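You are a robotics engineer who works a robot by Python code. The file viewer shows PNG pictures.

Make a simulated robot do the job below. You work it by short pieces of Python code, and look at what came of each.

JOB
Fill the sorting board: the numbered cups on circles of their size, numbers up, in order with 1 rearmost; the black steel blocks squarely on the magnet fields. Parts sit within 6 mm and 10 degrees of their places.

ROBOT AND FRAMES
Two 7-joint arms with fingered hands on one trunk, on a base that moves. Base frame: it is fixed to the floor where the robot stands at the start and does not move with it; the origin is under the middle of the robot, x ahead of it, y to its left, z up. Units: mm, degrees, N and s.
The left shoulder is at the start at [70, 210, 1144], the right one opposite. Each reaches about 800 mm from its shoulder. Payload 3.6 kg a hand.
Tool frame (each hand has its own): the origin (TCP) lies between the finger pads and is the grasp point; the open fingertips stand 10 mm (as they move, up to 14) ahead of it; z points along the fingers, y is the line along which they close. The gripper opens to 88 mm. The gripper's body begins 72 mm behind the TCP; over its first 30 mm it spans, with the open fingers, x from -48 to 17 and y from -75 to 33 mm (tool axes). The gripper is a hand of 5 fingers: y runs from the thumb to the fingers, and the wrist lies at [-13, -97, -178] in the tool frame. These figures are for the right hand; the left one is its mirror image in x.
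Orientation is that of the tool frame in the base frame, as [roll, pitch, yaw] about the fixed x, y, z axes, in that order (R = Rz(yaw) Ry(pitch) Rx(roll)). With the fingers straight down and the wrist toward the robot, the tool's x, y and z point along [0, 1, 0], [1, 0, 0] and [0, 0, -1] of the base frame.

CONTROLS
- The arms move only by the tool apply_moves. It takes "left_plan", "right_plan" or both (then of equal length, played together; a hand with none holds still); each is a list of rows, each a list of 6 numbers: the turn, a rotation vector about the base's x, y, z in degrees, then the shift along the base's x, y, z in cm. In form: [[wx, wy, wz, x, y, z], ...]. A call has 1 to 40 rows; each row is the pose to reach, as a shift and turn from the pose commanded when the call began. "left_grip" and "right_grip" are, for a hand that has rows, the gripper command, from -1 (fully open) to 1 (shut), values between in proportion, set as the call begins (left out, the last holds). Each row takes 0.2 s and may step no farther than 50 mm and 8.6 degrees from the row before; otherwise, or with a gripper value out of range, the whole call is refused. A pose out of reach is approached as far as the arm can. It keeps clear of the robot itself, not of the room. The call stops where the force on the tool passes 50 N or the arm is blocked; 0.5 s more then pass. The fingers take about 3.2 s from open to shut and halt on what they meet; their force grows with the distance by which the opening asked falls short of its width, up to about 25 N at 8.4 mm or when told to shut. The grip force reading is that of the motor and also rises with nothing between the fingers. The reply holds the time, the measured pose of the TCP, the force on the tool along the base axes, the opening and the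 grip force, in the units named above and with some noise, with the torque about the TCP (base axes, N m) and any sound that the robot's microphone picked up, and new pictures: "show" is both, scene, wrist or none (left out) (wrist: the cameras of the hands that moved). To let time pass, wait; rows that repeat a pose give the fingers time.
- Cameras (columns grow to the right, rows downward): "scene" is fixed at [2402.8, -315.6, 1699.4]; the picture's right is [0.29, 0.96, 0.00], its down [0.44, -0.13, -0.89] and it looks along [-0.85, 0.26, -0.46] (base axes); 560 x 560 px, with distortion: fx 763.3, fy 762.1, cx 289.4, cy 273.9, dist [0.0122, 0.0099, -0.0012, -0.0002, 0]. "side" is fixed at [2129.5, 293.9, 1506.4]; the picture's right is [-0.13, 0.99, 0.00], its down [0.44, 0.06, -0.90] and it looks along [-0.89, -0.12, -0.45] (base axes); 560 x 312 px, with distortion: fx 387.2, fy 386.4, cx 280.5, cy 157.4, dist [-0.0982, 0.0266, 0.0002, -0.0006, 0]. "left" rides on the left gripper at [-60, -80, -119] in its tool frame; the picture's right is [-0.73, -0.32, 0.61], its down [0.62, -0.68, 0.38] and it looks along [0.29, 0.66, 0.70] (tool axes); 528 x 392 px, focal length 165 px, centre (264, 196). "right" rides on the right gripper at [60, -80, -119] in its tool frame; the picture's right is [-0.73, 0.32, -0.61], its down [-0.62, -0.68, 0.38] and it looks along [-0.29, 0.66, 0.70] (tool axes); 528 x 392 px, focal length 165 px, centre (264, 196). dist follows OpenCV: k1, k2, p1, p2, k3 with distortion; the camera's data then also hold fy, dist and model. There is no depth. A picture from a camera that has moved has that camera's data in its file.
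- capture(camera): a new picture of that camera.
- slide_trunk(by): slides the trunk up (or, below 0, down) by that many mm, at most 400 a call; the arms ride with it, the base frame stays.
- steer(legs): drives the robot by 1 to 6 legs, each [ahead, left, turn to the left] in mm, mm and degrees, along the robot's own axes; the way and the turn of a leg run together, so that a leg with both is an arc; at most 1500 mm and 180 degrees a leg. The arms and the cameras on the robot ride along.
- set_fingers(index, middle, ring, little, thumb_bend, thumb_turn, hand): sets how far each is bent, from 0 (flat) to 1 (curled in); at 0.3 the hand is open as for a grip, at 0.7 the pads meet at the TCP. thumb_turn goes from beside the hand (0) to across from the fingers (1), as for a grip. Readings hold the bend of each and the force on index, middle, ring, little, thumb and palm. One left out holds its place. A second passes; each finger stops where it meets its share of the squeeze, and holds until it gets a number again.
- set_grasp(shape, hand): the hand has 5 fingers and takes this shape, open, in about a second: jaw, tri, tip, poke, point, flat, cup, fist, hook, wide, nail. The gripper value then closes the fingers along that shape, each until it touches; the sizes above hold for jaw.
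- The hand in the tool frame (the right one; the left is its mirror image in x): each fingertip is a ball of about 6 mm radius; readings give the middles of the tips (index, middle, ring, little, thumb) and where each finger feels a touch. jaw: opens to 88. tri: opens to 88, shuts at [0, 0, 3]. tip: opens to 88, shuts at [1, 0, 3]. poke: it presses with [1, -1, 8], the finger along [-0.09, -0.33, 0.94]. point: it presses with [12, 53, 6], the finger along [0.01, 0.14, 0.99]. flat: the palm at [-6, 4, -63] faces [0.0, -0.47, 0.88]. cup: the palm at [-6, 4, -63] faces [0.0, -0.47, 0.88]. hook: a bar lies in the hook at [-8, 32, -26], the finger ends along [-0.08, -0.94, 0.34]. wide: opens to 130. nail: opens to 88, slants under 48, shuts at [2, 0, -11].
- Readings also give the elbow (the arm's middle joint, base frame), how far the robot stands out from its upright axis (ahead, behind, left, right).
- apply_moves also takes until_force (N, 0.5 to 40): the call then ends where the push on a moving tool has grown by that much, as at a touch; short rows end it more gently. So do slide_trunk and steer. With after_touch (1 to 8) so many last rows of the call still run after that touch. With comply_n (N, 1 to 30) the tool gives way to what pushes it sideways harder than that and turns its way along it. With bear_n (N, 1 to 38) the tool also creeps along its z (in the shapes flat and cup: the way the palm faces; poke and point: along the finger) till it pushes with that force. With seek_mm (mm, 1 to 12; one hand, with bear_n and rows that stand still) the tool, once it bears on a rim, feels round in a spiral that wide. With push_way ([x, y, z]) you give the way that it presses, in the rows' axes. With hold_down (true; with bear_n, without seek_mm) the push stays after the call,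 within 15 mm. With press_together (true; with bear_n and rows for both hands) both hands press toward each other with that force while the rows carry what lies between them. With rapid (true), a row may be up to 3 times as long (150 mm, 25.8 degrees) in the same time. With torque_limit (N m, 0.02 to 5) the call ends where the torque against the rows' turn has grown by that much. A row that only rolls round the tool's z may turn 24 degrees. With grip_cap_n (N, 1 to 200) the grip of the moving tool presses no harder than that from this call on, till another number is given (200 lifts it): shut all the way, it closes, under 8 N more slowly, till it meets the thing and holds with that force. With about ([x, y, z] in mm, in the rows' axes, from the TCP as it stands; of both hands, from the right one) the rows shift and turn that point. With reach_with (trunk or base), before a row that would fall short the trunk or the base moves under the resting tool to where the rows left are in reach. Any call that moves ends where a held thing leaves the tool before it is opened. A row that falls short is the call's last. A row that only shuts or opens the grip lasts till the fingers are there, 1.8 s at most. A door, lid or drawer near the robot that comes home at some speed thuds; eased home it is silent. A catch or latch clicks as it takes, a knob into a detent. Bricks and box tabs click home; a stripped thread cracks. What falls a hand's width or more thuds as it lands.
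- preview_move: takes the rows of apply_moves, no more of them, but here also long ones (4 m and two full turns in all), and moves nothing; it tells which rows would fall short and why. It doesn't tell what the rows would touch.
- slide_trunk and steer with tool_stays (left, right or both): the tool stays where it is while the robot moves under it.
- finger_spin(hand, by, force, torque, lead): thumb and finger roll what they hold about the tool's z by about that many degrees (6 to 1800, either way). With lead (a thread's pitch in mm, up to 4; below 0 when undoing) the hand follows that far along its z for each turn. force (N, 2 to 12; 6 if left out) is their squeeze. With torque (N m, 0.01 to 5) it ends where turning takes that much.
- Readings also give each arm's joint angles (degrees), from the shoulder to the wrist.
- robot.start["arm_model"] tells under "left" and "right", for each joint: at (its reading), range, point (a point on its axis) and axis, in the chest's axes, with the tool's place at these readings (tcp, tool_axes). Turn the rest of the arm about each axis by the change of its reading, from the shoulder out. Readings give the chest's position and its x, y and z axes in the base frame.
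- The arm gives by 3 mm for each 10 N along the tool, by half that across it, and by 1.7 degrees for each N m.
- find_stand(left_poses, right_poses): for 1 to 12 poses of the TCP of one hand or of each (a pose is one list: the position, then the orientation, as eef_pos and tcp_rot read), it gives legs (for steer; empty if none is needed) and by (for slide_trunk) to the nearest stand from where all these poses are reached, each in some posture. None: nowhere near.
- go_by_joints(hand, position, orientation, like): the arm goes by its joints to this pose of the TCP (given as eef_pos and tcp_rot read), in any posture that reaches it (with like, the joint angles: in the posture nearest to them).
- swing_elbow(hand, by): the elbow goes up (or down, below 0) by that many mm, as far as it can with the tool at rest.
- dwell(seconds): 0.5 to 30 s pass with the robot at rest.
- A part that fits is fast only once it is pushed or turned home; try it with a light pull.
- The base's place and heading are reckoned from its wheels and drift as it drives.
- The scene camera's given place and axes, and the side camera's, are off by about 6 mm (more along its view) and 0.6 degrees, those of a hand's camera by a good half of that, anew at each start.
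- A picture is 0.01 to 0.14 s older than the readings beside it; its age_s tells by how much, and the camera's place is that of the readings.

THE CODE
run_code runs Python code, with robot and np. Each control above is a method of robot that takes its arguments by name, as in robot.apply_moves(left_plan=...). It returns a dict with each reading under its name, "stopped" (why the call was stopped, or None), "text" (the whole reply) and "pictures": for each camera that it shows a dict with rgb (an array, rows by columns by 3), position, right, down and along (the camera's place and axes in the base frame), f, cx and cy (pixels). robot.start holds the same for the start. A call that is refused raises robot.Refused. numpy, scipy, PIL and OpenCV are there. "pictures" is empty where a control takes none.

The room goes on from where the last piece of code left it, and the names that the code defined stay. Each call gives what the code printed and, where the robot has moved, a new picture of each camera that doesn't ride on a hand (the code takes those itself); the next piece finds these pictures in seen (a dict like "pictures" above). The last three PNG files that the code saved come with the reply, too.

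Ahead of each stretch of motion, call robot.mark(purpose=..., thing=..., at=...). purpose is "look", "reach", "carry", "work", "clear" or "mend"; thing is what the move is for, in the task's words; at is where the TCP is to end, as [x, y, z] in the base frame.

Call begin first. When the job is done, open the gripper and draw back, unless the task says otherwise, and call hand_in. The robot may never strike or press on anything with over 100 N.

Request:
begin()

```text
The code runs in /workdir/runs/start0.
time_s: 0.0
left_eef_pos: [385.7, 418.1, 1068.1]
left_tcp_rot: [-179.9, 0.1, 90.0]
left_contact_force: [-0.2, 1.0, -0.5]
left_moment: [0.0, 0.0, 0.05]
left_grip_width: 87.7
left_grip_force: 0.0
left_shape: jaw
left_bend: [0.3, 0.3, 0.3, 0.3, 0.3, 0.97]
left_finger forces: [0.0, 0.0, 0.0, 0.0, 0.1, 0.0]
left_fingertips: [[-6.0, 48.1, 2.1], [10.2, 49.8, 2.0], [23.2, 50.4, -0.5], [35.6, 48.1, -15.9], [-0.2, -50.4, 0.1]]
left_joint angles: [-58.6, 77.1, 85.3, 125.7, 85.0, -81.0, 23.1]
left_elbow: [38.8, 515.0, 1118.6]
right_eef_pos: [567.0, 25.9, 1047.4]
right_tcp_rot: [-179.8, 0.0, 90.0]
right_contact_force: [0.1, -0.2, -0.8]
right_moment: [0.02, 0.02, -0.03]
right_grip_width: 87.7
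right_grip_force: 0.1
right_shape: jaw
right_bend: [0.3, 0.3, 0.3, 0.3, 0.3, 0.97]
right_finger forces: [0.1, 0.0, 0.0, 0.0, 0.0, 0.1]
right_fingertips: [[4.7, 49.2, 2.2], [-8.5, 50.1, 3.1], [-22.9, 49.7, -0.9], [-35.5, 48.1, -15.9], [0.2, -50.5, 0.7]]
right_joint angles: [104.7, 15.2, -93.7, 90.3, -111.9, 80.9, -102.4]
right_elbow: [366.4, -262.9, 1219.9]
trunk travel left (down, up): [-680.0, 260.0]
robot x, y, heading: [4.0, -0.2, 0.1]
stands out: [632.0, 267.0, 579.0, 320.0]
chest position: [2.4, 0.8, 1143.3]
chest axes: [[1.0, 0.0, -0.0023], [0.0, 1.0, -0.0016], [0.0023, 0.0016, 1.0]]
at 0 s; pictures: scene, side
```

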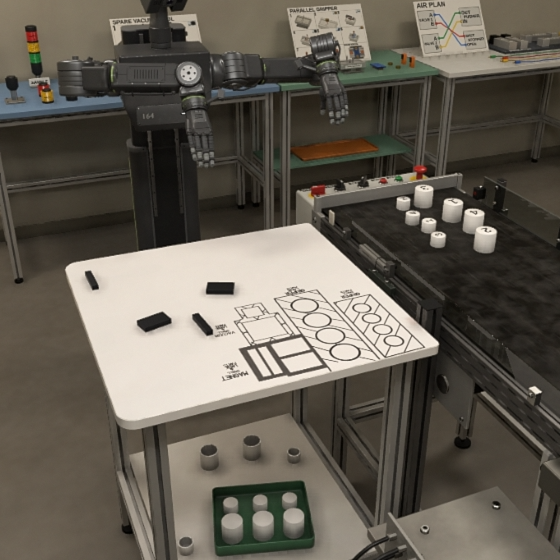

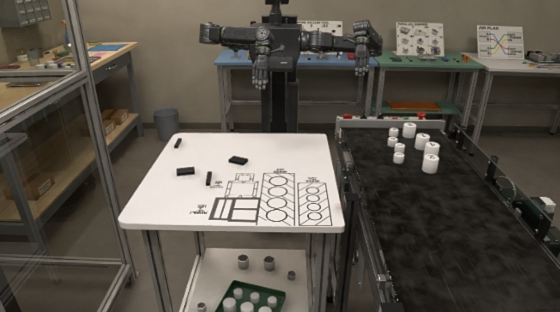

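```python
from PIL import Image
import cv2, json
print(robot.start.keys())
P={}
for c in ['scene','side','left','right']:
    r=robot.capture(camera=c)
    P[c]=r['pictures'][c]
    print(c,{k:v for k,v in P[c].items() if k!='rgb'})
def save(img,name,s=1,box=None):
    im=Image.fromarray(np.asarray(img).astype(np.uint8))
    if box: im=im.crop(box)
    im=im.resize((int(im.width*s),int(im.height*s)),Image.LANCZOS)
    im.save(name)
save(P['scene']['rgb'],'a.png',3,(50,150,530,450))
save(P['left']['rgb'],'b.png',2)
save(P['right']['rgb'],'c.png',2)
print(robot.start['arm_model'])
```

```text
dict_keys(['stopped', 'text', 'time_s', 'left_eef_pos', 'left_tcp_rot', 'left_contact_force', 'left_moment', 'left_grip_width', 'left_grip_force', 'left_shape', 'left_bend', 'left_finger forces', 'left_fingertips', 'left_joint angles', 'left_elbow', 'right_eef_pos', 'right_tcp_rot', 'right_contact_force', 'right_moment', 'right_grip_width', 'right_grip_force', 'right_shape', 'right_bend', 'right_finger forces', 'right_fingertips', 'right_joint angles', 'right_elbow', 'trunk travel left (down, up)', 'robot x, y, heading', 'stands out', 'chest position', 'chest axes', 'pictures', 'arm_model'])
scene {'position': array([2402.8, -315.6, 1699.4]), 'right': array([0.2888, 0.9574, 0.    ]), 'down': array([ 0.4396, -0.1326, -0.8883]), 'along': array([-0.8505,  0.2565, -0.4592]), 'f': 763.3, 'cx': 289.4, 'cy': 273.9, 'fy': 762.1, 'dist': array([ 0.0122,  0.0099, -0.0012, -0.0002,  0.    ]), 'model': 'radial', 'age_s': 0.057}
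side {'position': array([2129.5,  293.9, 1506.4]), 'right': array([-0.1303,  0.9915,  0.    ]), 'down': array([ 0.4413,  0.058 , -0.8955]), 'along': array([-0.8878, -0.1167, -0.4451]), 'f': 387.2, 'cx': 280.5, 'cy': 157.4, 'fy': 386.4, 'dist': array([-0.0982,  0.0266,  0.0002, -0.0006,  0.    ]), 'model': 'radial', 'age_s': 0.111}
left {'position': array([ 306. ,  358.8, 1188.3]), 'right': array([-0.3242, -0.7256, -0.607 ]), 'down': array([-0.6805,  0.6246, -0.383 ]), 'along': array([ 0.657 ,  0.2889, -0.6963]), 'f': 165.3, 'cx': 264.0, 'cy': 196.0, 'age_s': 0.046}
right {'position': array([ 488.3,   85.9, 1166.6]), 'right': array([ 0.3237, -0.7256,  0.6071]), 'down': array([-0.6807, -0.6243, -0.3832]), 'along': array([ 0.6572, -0.2893, -0.696 ]), 'f': 165.3, 'cx': 264.0, 'cy': 196.0, 'age_s': 0.043}
{'left': {'at': [-58.58, 77.13, 85.29, 125.73, 85.02, -80.98, 23.14], 'range': [[-66.0, 170.0], [-23.0, 147.0], [-147.0, 147.0], [2.0, 144.0], [-164.0, 164.0], [-81.0, 81.0], [-172.0, 172.0]], 'point': [[67.4, 140.6, 0.5], [67.4, 208.5, 0.6], [49.9, 298.2, -10.0], [34.5, 514.1, -21.9], [121.0, 504.6, 22.3], [283.0, 427.4, 106.1], [316.3, 427.5, 62.3]], 'axis': [[0.0, -1.0, -0.0016], [0.5232, 0.0013, -0.8522], [0.1899, -0.975, 0.1151], [0.4533, -0.0169, -0.8912], [-0.8179, 0.3896, -0.4234], [-0.3137, -0.9188, -0.2395], [-0.6046, -0.0012, 0.7965]], 'slides': [False, False, False, False, False, False, False], 'tcp': [380.5, 415.1, -71.4], 'tool_axes': [[0.0008, 1.0, 0.0021], [1.0, -0.0008, 0.0035], [0.0035, 0.0021, -1.0]]}, 'right': {'at': [104.71, 15.19, -93.73, 90.28, -111.87, 80.88, -102.41], 'range': [[-66.0, 170.0], [-23.0, 147.0], [-147.0, 147.0], [2.0, 144.0], [-164.0, 164.0], [-81.0, 81.0], [-172.0, 172.0]], 'point': [[67.4, -144.1, 0.1], [67.4, -212.1, 0.0], [153.3, -236.2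, 22.7], [361.4, -264.5, 75.8], [413.3, -182.2, 83.4], [465.7, 8.8, 84.3], [499.0, 8.9, 40.5]], 'axis': [[0.0, -1.0, -0.0016], [0.2561, 0.0015, -0.9667], [0.9329, -0.2624, 0.2467], [-0.2391, 0.0613, 0.9691], [0.2648, 0.9643, 0.0043], [-0.778, 0.2162, -0.5899], [0.6046, 0.0019, -0.7966]], 'slides': [False, False, False, False, False, False, False], 'tcp': [563.2, 21.8, -93.2], 'tool_axes': [[0.0, 1.0, 0.0023], [1.0, 0.0, 0.0034], [0.0034, 0.0023, -1.0]]}}
at 0 s; pictures: a.png, b.png, c.png
```

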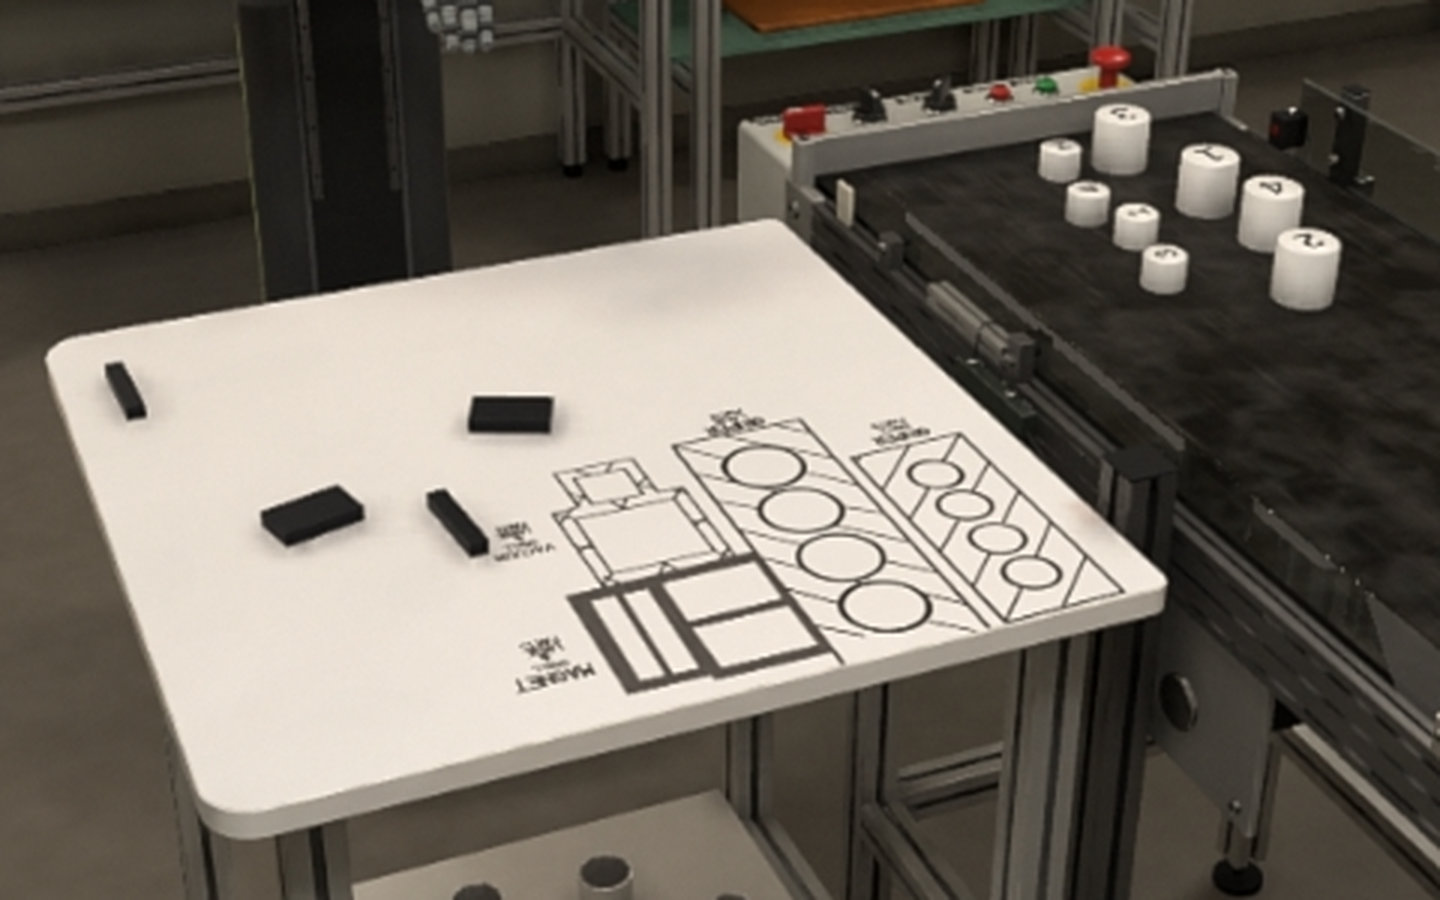

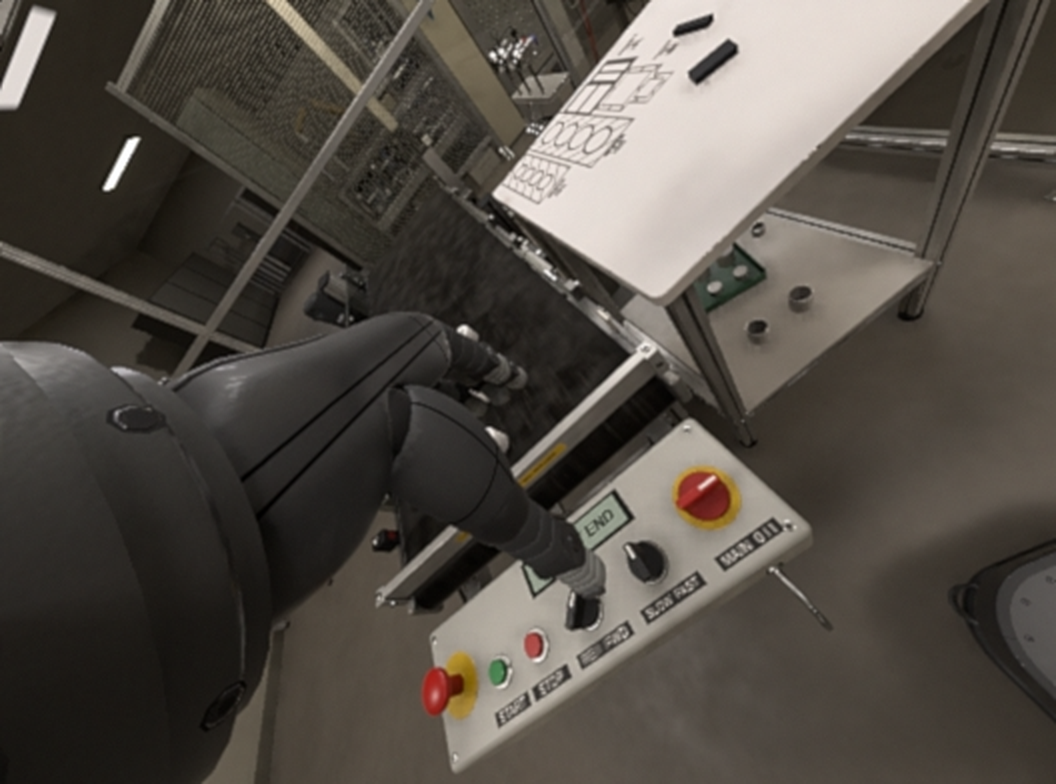

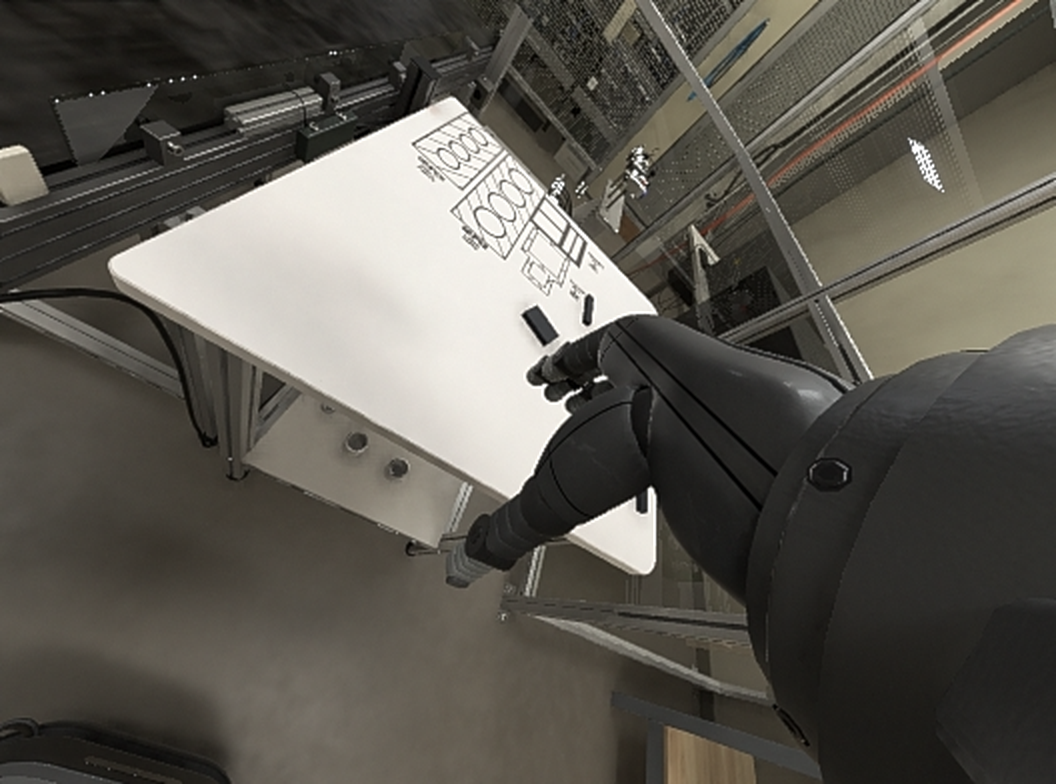

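```python
def avgcap(c,n=8):
    ims=[]
    for i in range(n):
        p=robot.capture(camera=c)['pictures'][c]
        ims.append(p['rgb'].astype(float))
    p=dict(p); p['rgb']=np.mean(ims,0); p['sd']=np.std(ims,0).mean()
    return p
A={c:avgcap(c) for c in ['scene','side','left','right']}
print([A[c]['sd'] for c in A])
def savez(img,name,s,box,gam=1.0):
    x0,y0,x1,y1=box
    a=np.clip(np.asarray(img,dtype=np.float32),0,255)[y0:y1,x0:x1]
    a=255*(a/255)**gam
    a=cv2.resize(a,None,fx=s,fy=s,interpolation=cv2.INTER_CUBIC)
    Image.fromarray(np.clip(a,0,255).astype(np.uint8)).save(name)
savez(A['scene']['rgb'],'a.png',10,(385,175,510,260))
savez(A['side']['rgb'],'b.png',14,(378,115,448,180))
savez(A['side']['rgb'],'c.png',5,(105,115,365,245))
```

```text
[np.float64(0.7036157581843525), np.float64(0.6971604248789667), np.float64(3.001720310080558), np.float64(3.489821880654328)]
at 0 s; pictures: a.png, b.png, c.png
```

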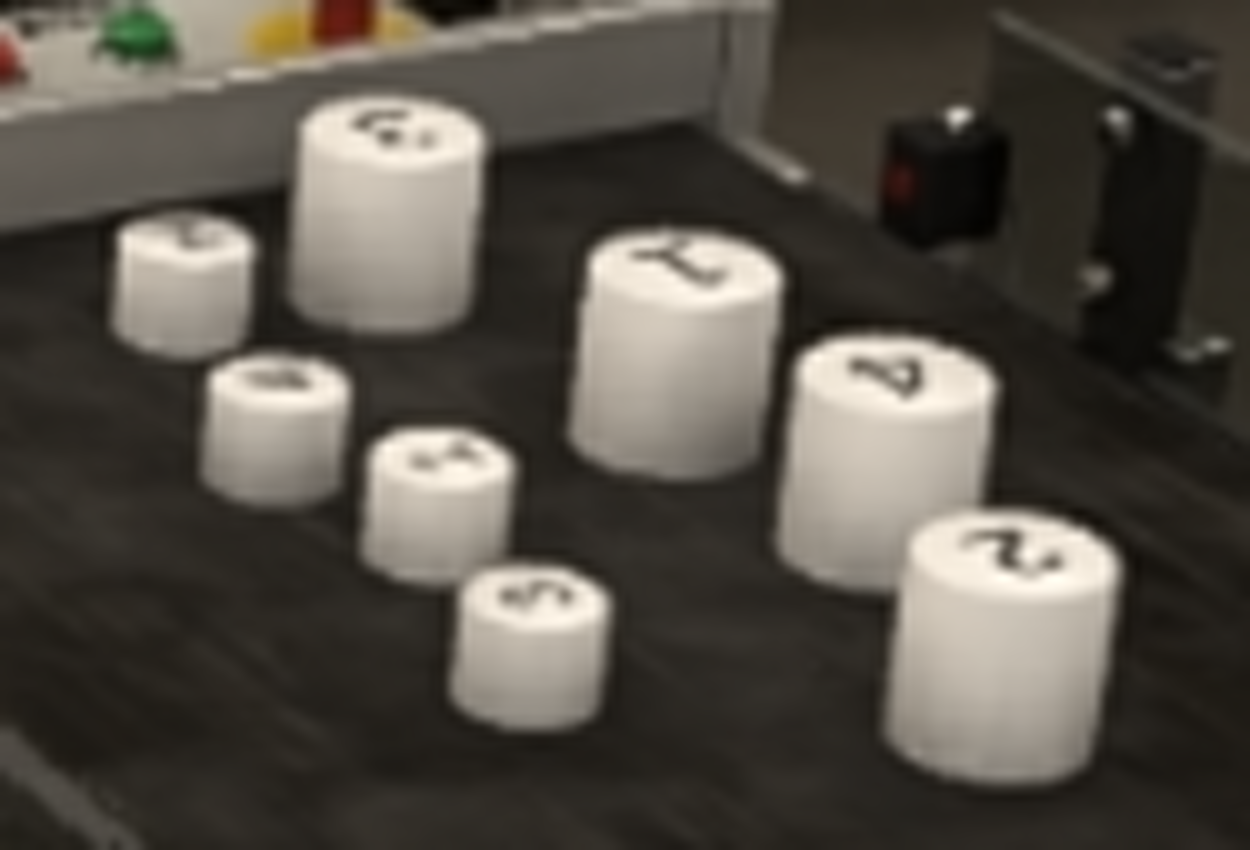

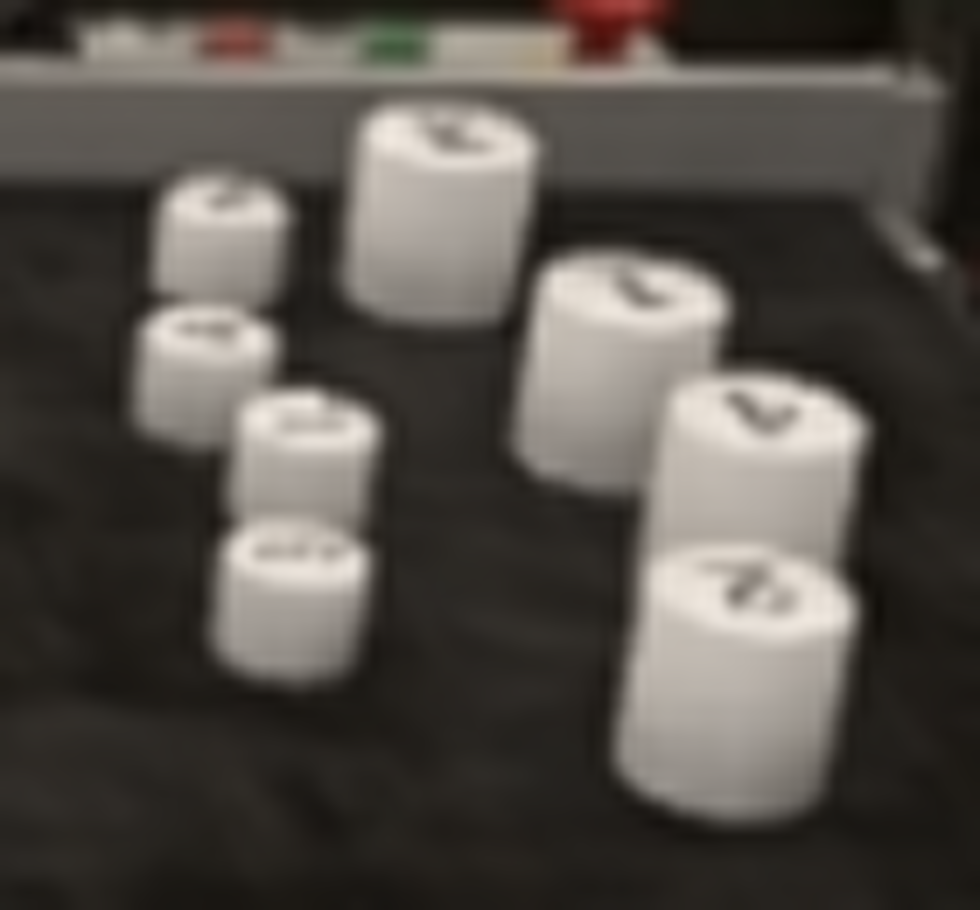

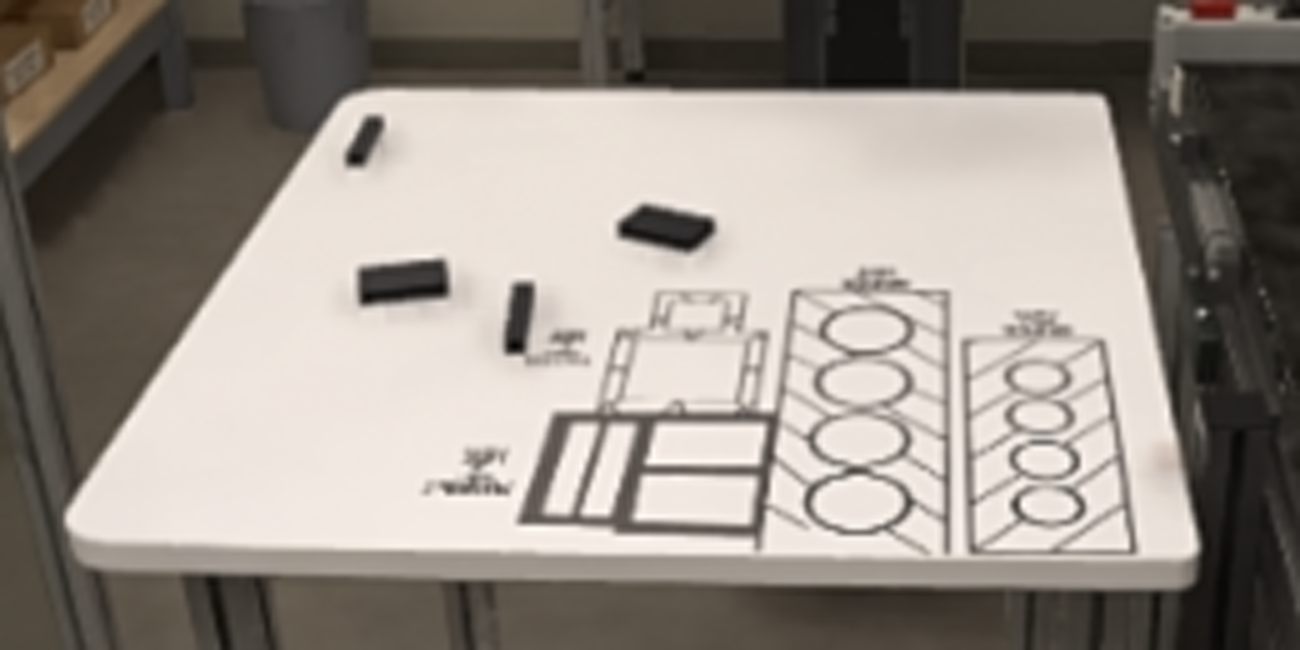

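```python
from scipy.spatial.transform import Rotation as Rot
from scipy.optimize import least_squares
np.set_printoptions(precision=2,suppress=True,linewidth=160)
def camR(p):
    R=np.array([p['right'],p['down'],p['along']],float)
    U,S,V=np.linalg.svd(R); return U@V
def proj(p,X):
    X=np.asarray(X,float); c=(X-p['position'])@camR(p).T
    x=c[...,0]/c[...,2]; y=c[...,1]/c[...,2]
    if 'dist' in p:
        k1,k2,p1,p2,k3=p['dist']; r2=x*x+y*y; k=1+k1*r2+k2*r2*r2+k3*r2**3
        x,y=x*k+2*p1*x*y+p2*(r2+2*x*x), y*k+p1*(r2+2*y*y)+2*p2*x*y
    return np.stack([p['f']*x+p['cx'],p.get('fy',p['f'])*y+p['cy']],-1)
def ray(p,uv):
    uv=np.asarray(uv,float)
    xd=(uv[...,0]-p['cx'])/p['f']; yd=(uv[...,1]-p['cy'])/p.get('fy',p['f'])
    x,y=xd,yd
    if 'dist' in p:
        k1,k2,p1,p2,k3=p['dist']
        for i in range(20):
            r2=x*x+y*y; k=1+k1*r2+k2*r2*r2+k3*r2**3
            x,y=(xd-(2*p1*x*y+p2*(r2+2*x*x)))/k,(yd-(p1*(r2+2*y*y)+2*p2*x*y))/k
    d=np.stack([x,y,np.ones_like(x)],-1)@camR(p)
    return d/np.linalg.norm(d,axis=-1,keepdims=True)
def onz(p,uv,z):
    d=ray(p,uv); t=(z-p['position'][2])/d[...,2]
    return p['position']+d*t[...,None]
def tri(obs):
    M=np.zeros((3,3)); b=np.zeros(3)
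    for p,uv in obs:
        d=ray(p,uv); Q=np.eye(3)-np.outer(d,d); M+=Q; b+=Q@p['position']
    X=np.linalg.solve(M,b)
    return X,[proj(p,X)-uv for p,uv in obs]
def ortho(p,z,xr,yr,res=1.0):
    # picture: up=+x, left=+y
    xs=np.arange(xr[1],xr[0],-res)-res/2; ys=np.arange(yr[1],yr[0],-res)-res/2
    Y,X=np.meshgrid(ys,xs); W=np.stack([X,Y,np.full_like(X,z)],-1)
    uv=proj(p,W)-0.5
    front=((W-p['position'])@camR(p)[2])>0
    uv[~front]=-100
    return cv2.remap(np.asarray(p['rgb'],np.float32),uv[...,0].astype(np.float32),uv[...,1].astype(np.float32),cv2.INTER_CUBIC).clip(0,255)
sc,sd=A['scene'],A['side']
f1=lambda u,v:(385+u/10,175+v/10); f2=lambda u,v:(378+u/14,115+v/14)
cups={'L3':((393,130),(447,137)),'L1':((686,267),(632,292)),'L4':((896,376),(767,415)),'L2':((1014,555),(752,591)),
'Sa':((186,238),(225,202)),'Sb':((278,381),(208,333)),'Sc':((441,457),(308,422)),'Sd':((535,597),(297,552))}
for k,(a,b) in cups.items(): print(k,*tri([(sc,f1(*a)),(sd,f2(*b))]))
g1=lambda u,v:(50+u/3,150+v/3); g2=lambda u,v:(105+u/5,115+v/5)
pts={'C1':((764,466),(867,329)),'C2':((800,510),(864,382)),'C3':((840,556),(861,439)),'C4':((885,606),(858,502)),
'c1':((936,473),(1038,377)),'c2':((965,504),(1040,416)),'c3':((997,538),(1044,459)),'c4':((1032,572),(1048,505)),'m':((567,596),(556,412)),'m2':((629,693),(519,524))}
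for k,(a,b) in pts.items(): print(k,*tri([(sc,g1(*a)),(sd,g2(*b))]))
```

```text
L3 [561.4  640.06 915.31] [array([-0.09,  1.66]), array([ 0.24, -1.09])]
L1 [675.55 672.89 914.28] [array([-0.06,  1.49]), array([ 0.21, -1.01])]
L4 [753.88 693.89 911.87] [array([-0.03,  1.22]), array([ 0.17, -0.84])]
L2 [864.39 666.17 911.09] [array([0.01, 1.18]), array([ 0.14, -0.83])]
Sa [566.35 575.71 892.06] [array([-0.06,  1.56]), array([ 0.2 , -1.02])]
Sb [666.24 557.88 890.77] [array([-0.02,  1.56]), array([ 0.19, -1.03])]
Sc [724.91 577.91 890.28] [array([-0.  ,  1.51]), array([ 0.18, -1.02])]
Sd [810.42 562.71 889.51] [array([0.02, 1.23]), array([ 0.14, -0.84])]
C1 [1010.27  140.01  860.44] [array([0.16, 1.4 ]), array([ 0.09, -0.92])]
C2 [1073.84  146.69  857.85] [array([0.19, 1.44]), array([ 0.09, -0.96])]
C3 [1139.43  153.83  857.18] [array([0.23, 1.44]), array([ 0.08, -0.98])]
C4 [1207.52  161.48  857.76] [array([0.24, 1.27]), array([ 0.06, -0.89])]
c1 [1056.88  257.41  860.36] [array([0.2 , 1.52]), array([ 0.09, -1.04])]
c2 [1103.33  261.28  859.97] [array([0.21, 1.43]), array([ 0.08, -0.99])]
c3 [1149.93  266.32  858.54] [array([0.2, 1.2]), array([ 0.06, -0.85])]
c4 [1198.99  271.26  859.41] [array([0.22, 1.18]), array([ 0.05, -0.85])]
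m [1137.36  -39.18  859.16] [array([0.22, 1.5 ]), array([ 0.09, -0.97])]
m2 [1255.87  -27.52  858.49] [array([0.28, 1.49]), array([ 0.08, -0.99])]
at 0 s; pictures: none, as the robot has not moved
```

```python
def grid(img,xr,yr,res,step=50):
    im=np.ascontiguousarray(img.astype(np.uint8))
    for x in range(int(np.ceil(xr[0]/step))*step,int(xr[1])+1,step):
        v=int((xr[1]-x)/res); cv2.line(im,(0,v),(12,v),(255,0,0),1); cv2.putText(im,str(x),(14,v+4),0,0.4,(255,0,0),1)
        for y in range(int(np.ceil(yr[0]/step))*step,int(yr[1])+1,step):
            u=int((yr[1]-y)/res); cv2.drawMarker(im,(u,v),(255,0,0),cv2.MARKER_CROSS,5)
    for y in range(int(np.ceil(yr[0]/step))*step,int(yr[1])+1,step):
        u=int((yr[1]-y)/res); cv2.putText(im,str(y),(u-12,12),0,0.4,(255,0,0),1)
    return im
xr,yr=(250,1350),(-450,900)
Image.fromarray(grid(ortho(sc,859,xr,yr),xr,yr,1)).save('a.png')
Image.fromarray(grid(ortho(A['right'],859,xr,yr),xr,yr,1)).save('b.png')
Image.fromarray(grid(ortho(A['left'],859,xr,yr),xr,yr,1)).save('c.png')
```

```text
at 0 s; pictures: a.png, b.png, c.png
```

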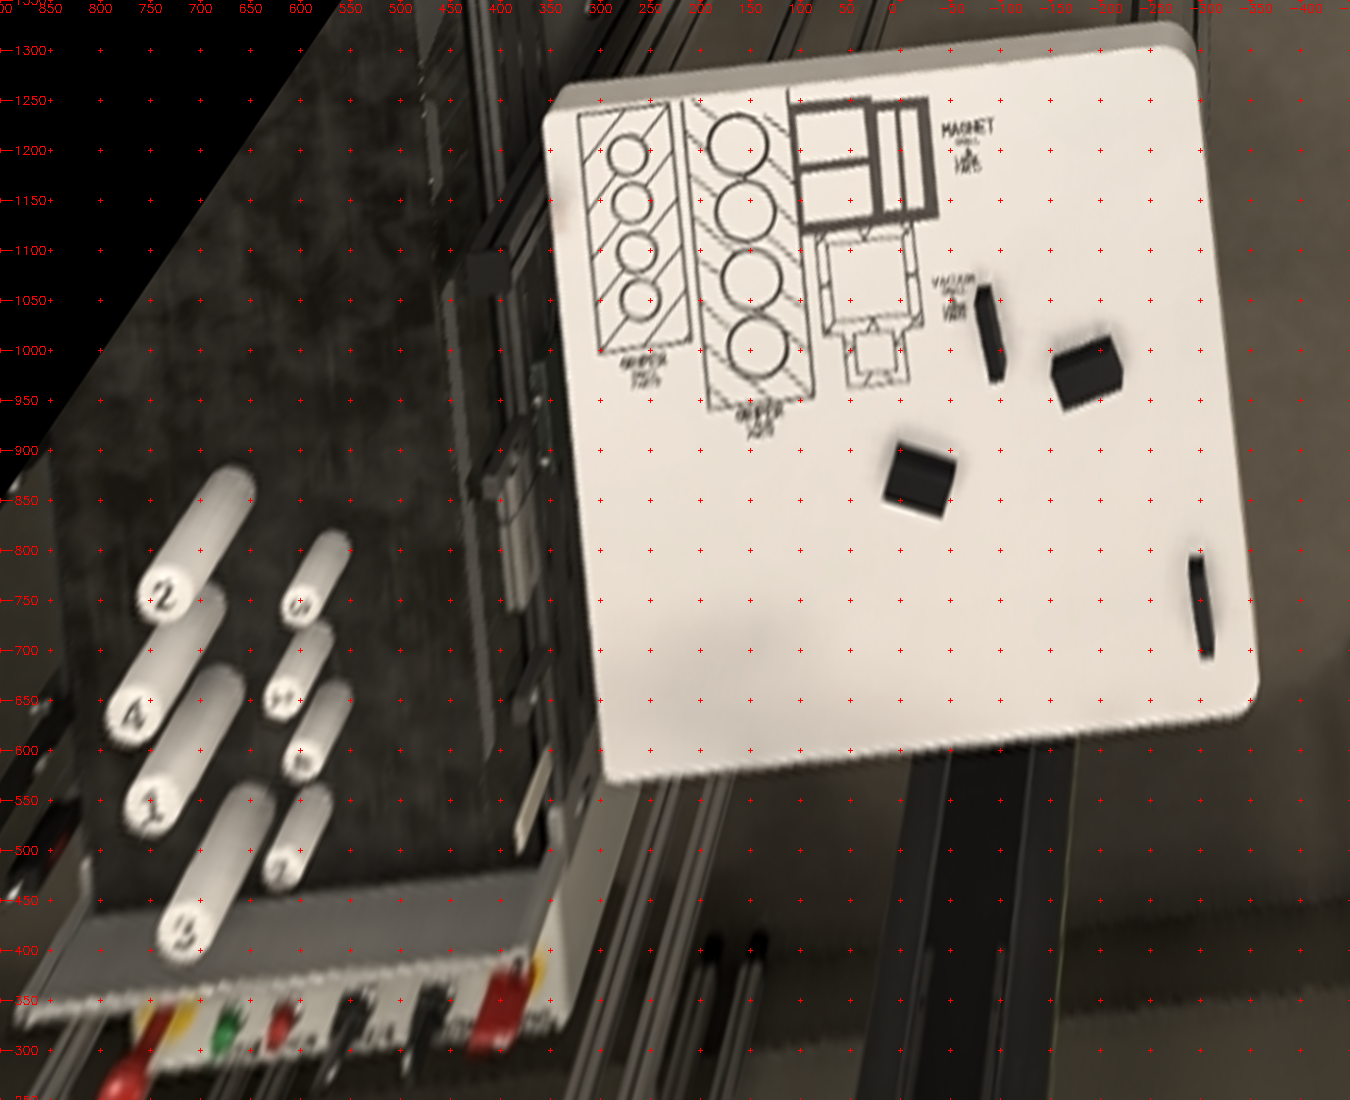

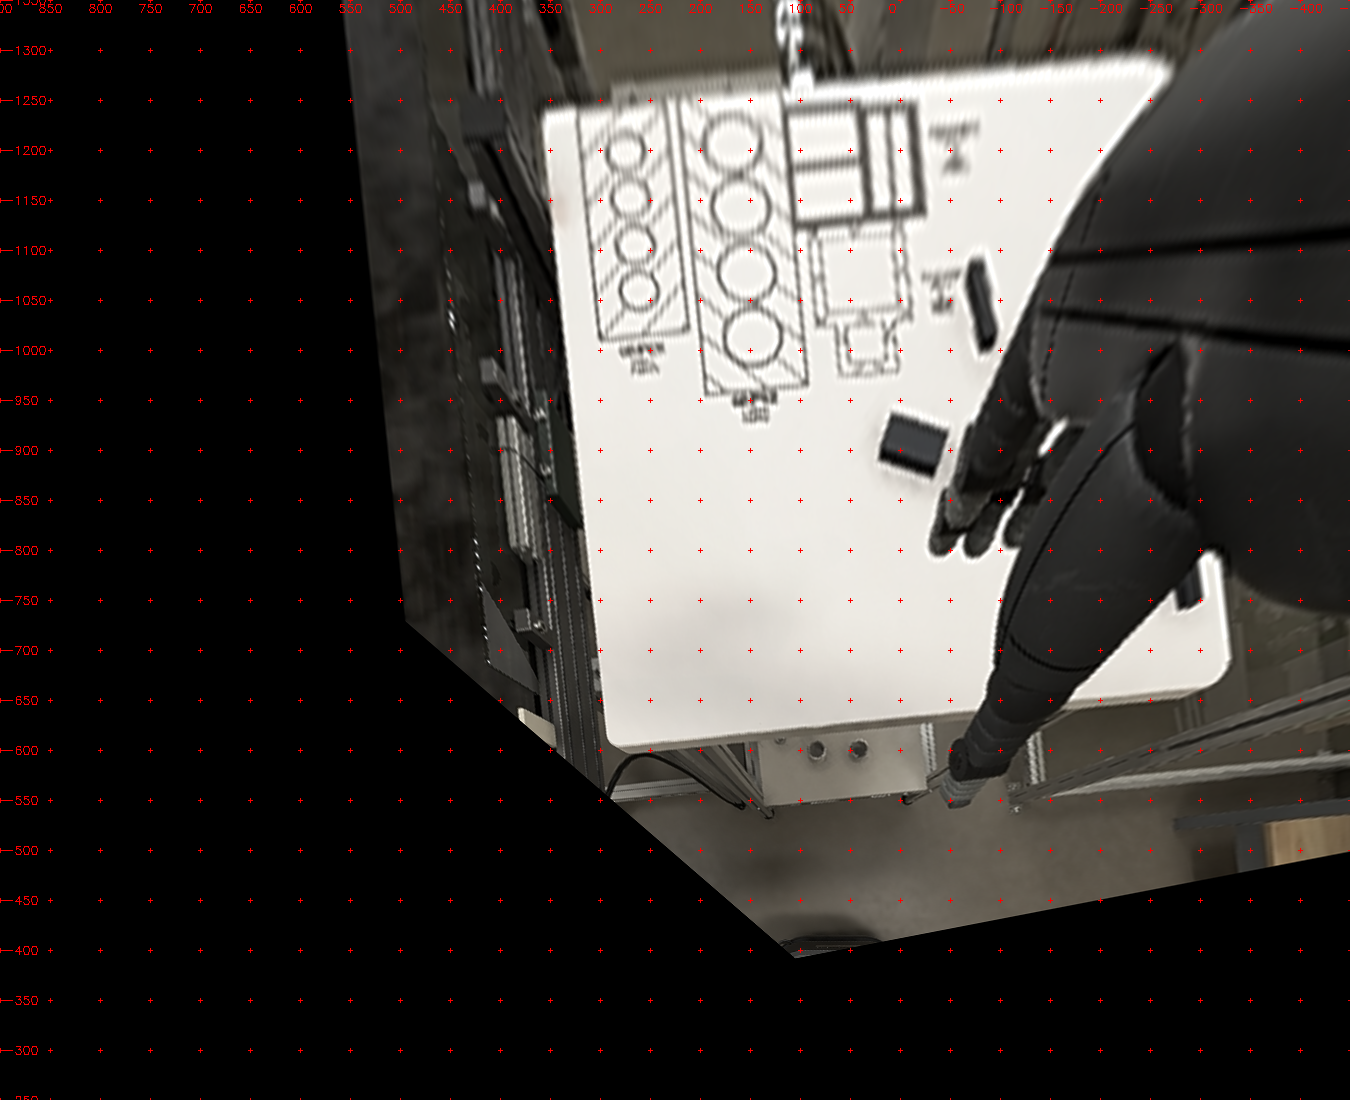

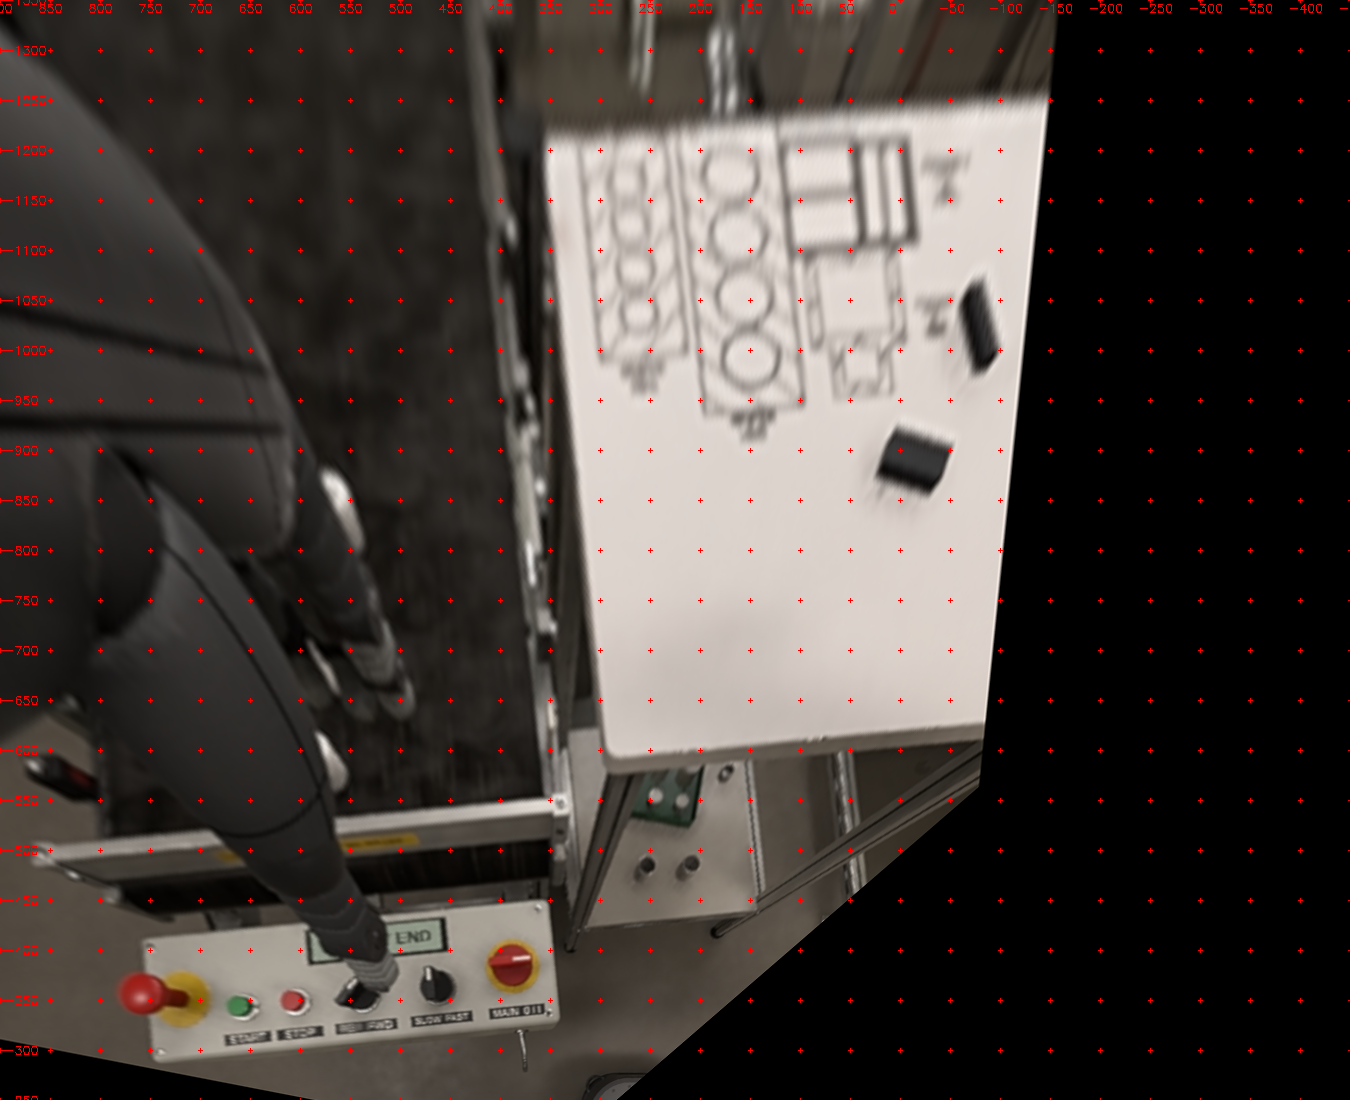

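```python
gray=lambda a: np.asarray(a,np.float32).mean(-1)
# seeds read from the top-down views at z=859 (u,v) -> x=1350-v, y=900-u
seed={'scene':{'C1':(758,346),'C2':(751,279),'C3':(745,211),'C4':(738,145),'c1':(640,299),'c2':(636,251),'c3':(632,203),'c4':(627,155)},
'right':{'C1':(752,336),'C2':(746,272),'C3':(740,207),'C4':(732,143),'c1':(638,290),'c2':(634,245),'c3':(630,198),'c4':(626,151)},
'left':{'C1':(750,358),'C2':(744,296),'C3':(738,233),'C4':(730,174),'c1':(638,313),'c2':(635,269),'c3':(631,222),'c4':(628,181)}}
def samp(p,X,g=None):
    if g is None: g=gray(p['rgb'])
    uv=proj(p,X)-0.5
    from scipy.ndimage import map_coordinates
    return map_coordinates(g,[uv[...,1],uv[...,0]],order=1,mode='nearest')
from scipy.optimize import minimize
def fitring(p,c,z,r):
    g=cv2.GaussianBlur(gray(p['rgb']),(0,0),0.5); th=np.linspace(0,2*np.pi,120,endpoint=False)
    def f(q):
        X=np.stack([q[0]+q[2]*np.cos(th),q[1]+q[2]*np.sin(th),np.full_like(th,z)],-1)
        return samp(p,X,g).mean()
    q0=np.array([c[0],c[1],r])
    o=minimize(f,q0,method='Nelder-Mead',options={'initial_simplex':np.vstack([q0,q0+np.eye(3)*1.0])})
    return o.x,o.fun
OBS={c:{} for c in A}
for c in A:
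    for k in seed['scene']:
        if c=='side': X=onz(sd,g2(*pts[k][1]),859)
        else: u,v=seed[c][k]; X=(1350-v,900-u)
        q,fv=fitring(A[c],X,859,29 if k[0]=='C' else 19)
        OBS[c][k]=proj(A[c],[q[0],q[1],859]); print(c,k,q,round(fv))
savez(A['right']['rgb'],'a.png',4,(30,30,350,310))
savez(A['left']['rgb'],'b.png',4,(200,0,500,280))
savez(A['scene']['rgb'],'c.png',3.5,(55,155,455,445))
```

```text
scene C1 [1003.04  142.08   29.78] 123
scene C2 [1070.35  148.34   29.58] 129
scene C3 [1138.59  154.33   29.6 ] 125
scene C4 [1204.89  162.     29.47] 110
scene c1 [1050.07  259.46   19.41] 137
scene c2 [1097.31  263.02   19.45] 137
scene c3 [1146.73  267.64   19.33] 140
scene c4 [1194.47  272.57   19.35] 129
side C1 [1015.2   140.4    29.98] 151
side C2 [1081.6   146.99   29.37] 160
side C3 [1148.33  154.07   29.34] 153
side C4 [1213.77  162.13   29.39] 138
side c1 [1062.1   257.22   19.4 ] 162
side c2 [1107.31  261.23   19.43] 161
side c3 [1156.11  267.01   19.46] 151
side c4 [1202.68  272.05   19.16] 147
left C1 [991.83 149.2   28.15] 164
left C2 [1053.15  154.99   28.06] 173
left C3 [1114.03  161.93   27.95] 176
left C4 [1173.95  169.42   27.35] 182
left c1 [1038.47  261.11   18.01] 178
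left c2 [1079.94  264.41   18.42] 179
left c3 [1125.32  269.61   18.11] 184
left c4 [1165.98  273.01   18.36] 186
right C1 [1013.05  147.34   28.78] 156
right C2 [1077.17  153.19   28.58] 169
right C3 [1142.01  159.14   28.95] 171
right C4 [1205.06  167.87   28.84] 179
right c1 [1059.16  260.81   18.77] 166
right c2 [1104.28  264.55   18.63] 171
right c3 [1151.65  269.08   18.96] 176
right c4 [1197.6   274.17   18.7 ] 175
at 0 s; pictures: a.png, b.png, c.png
```

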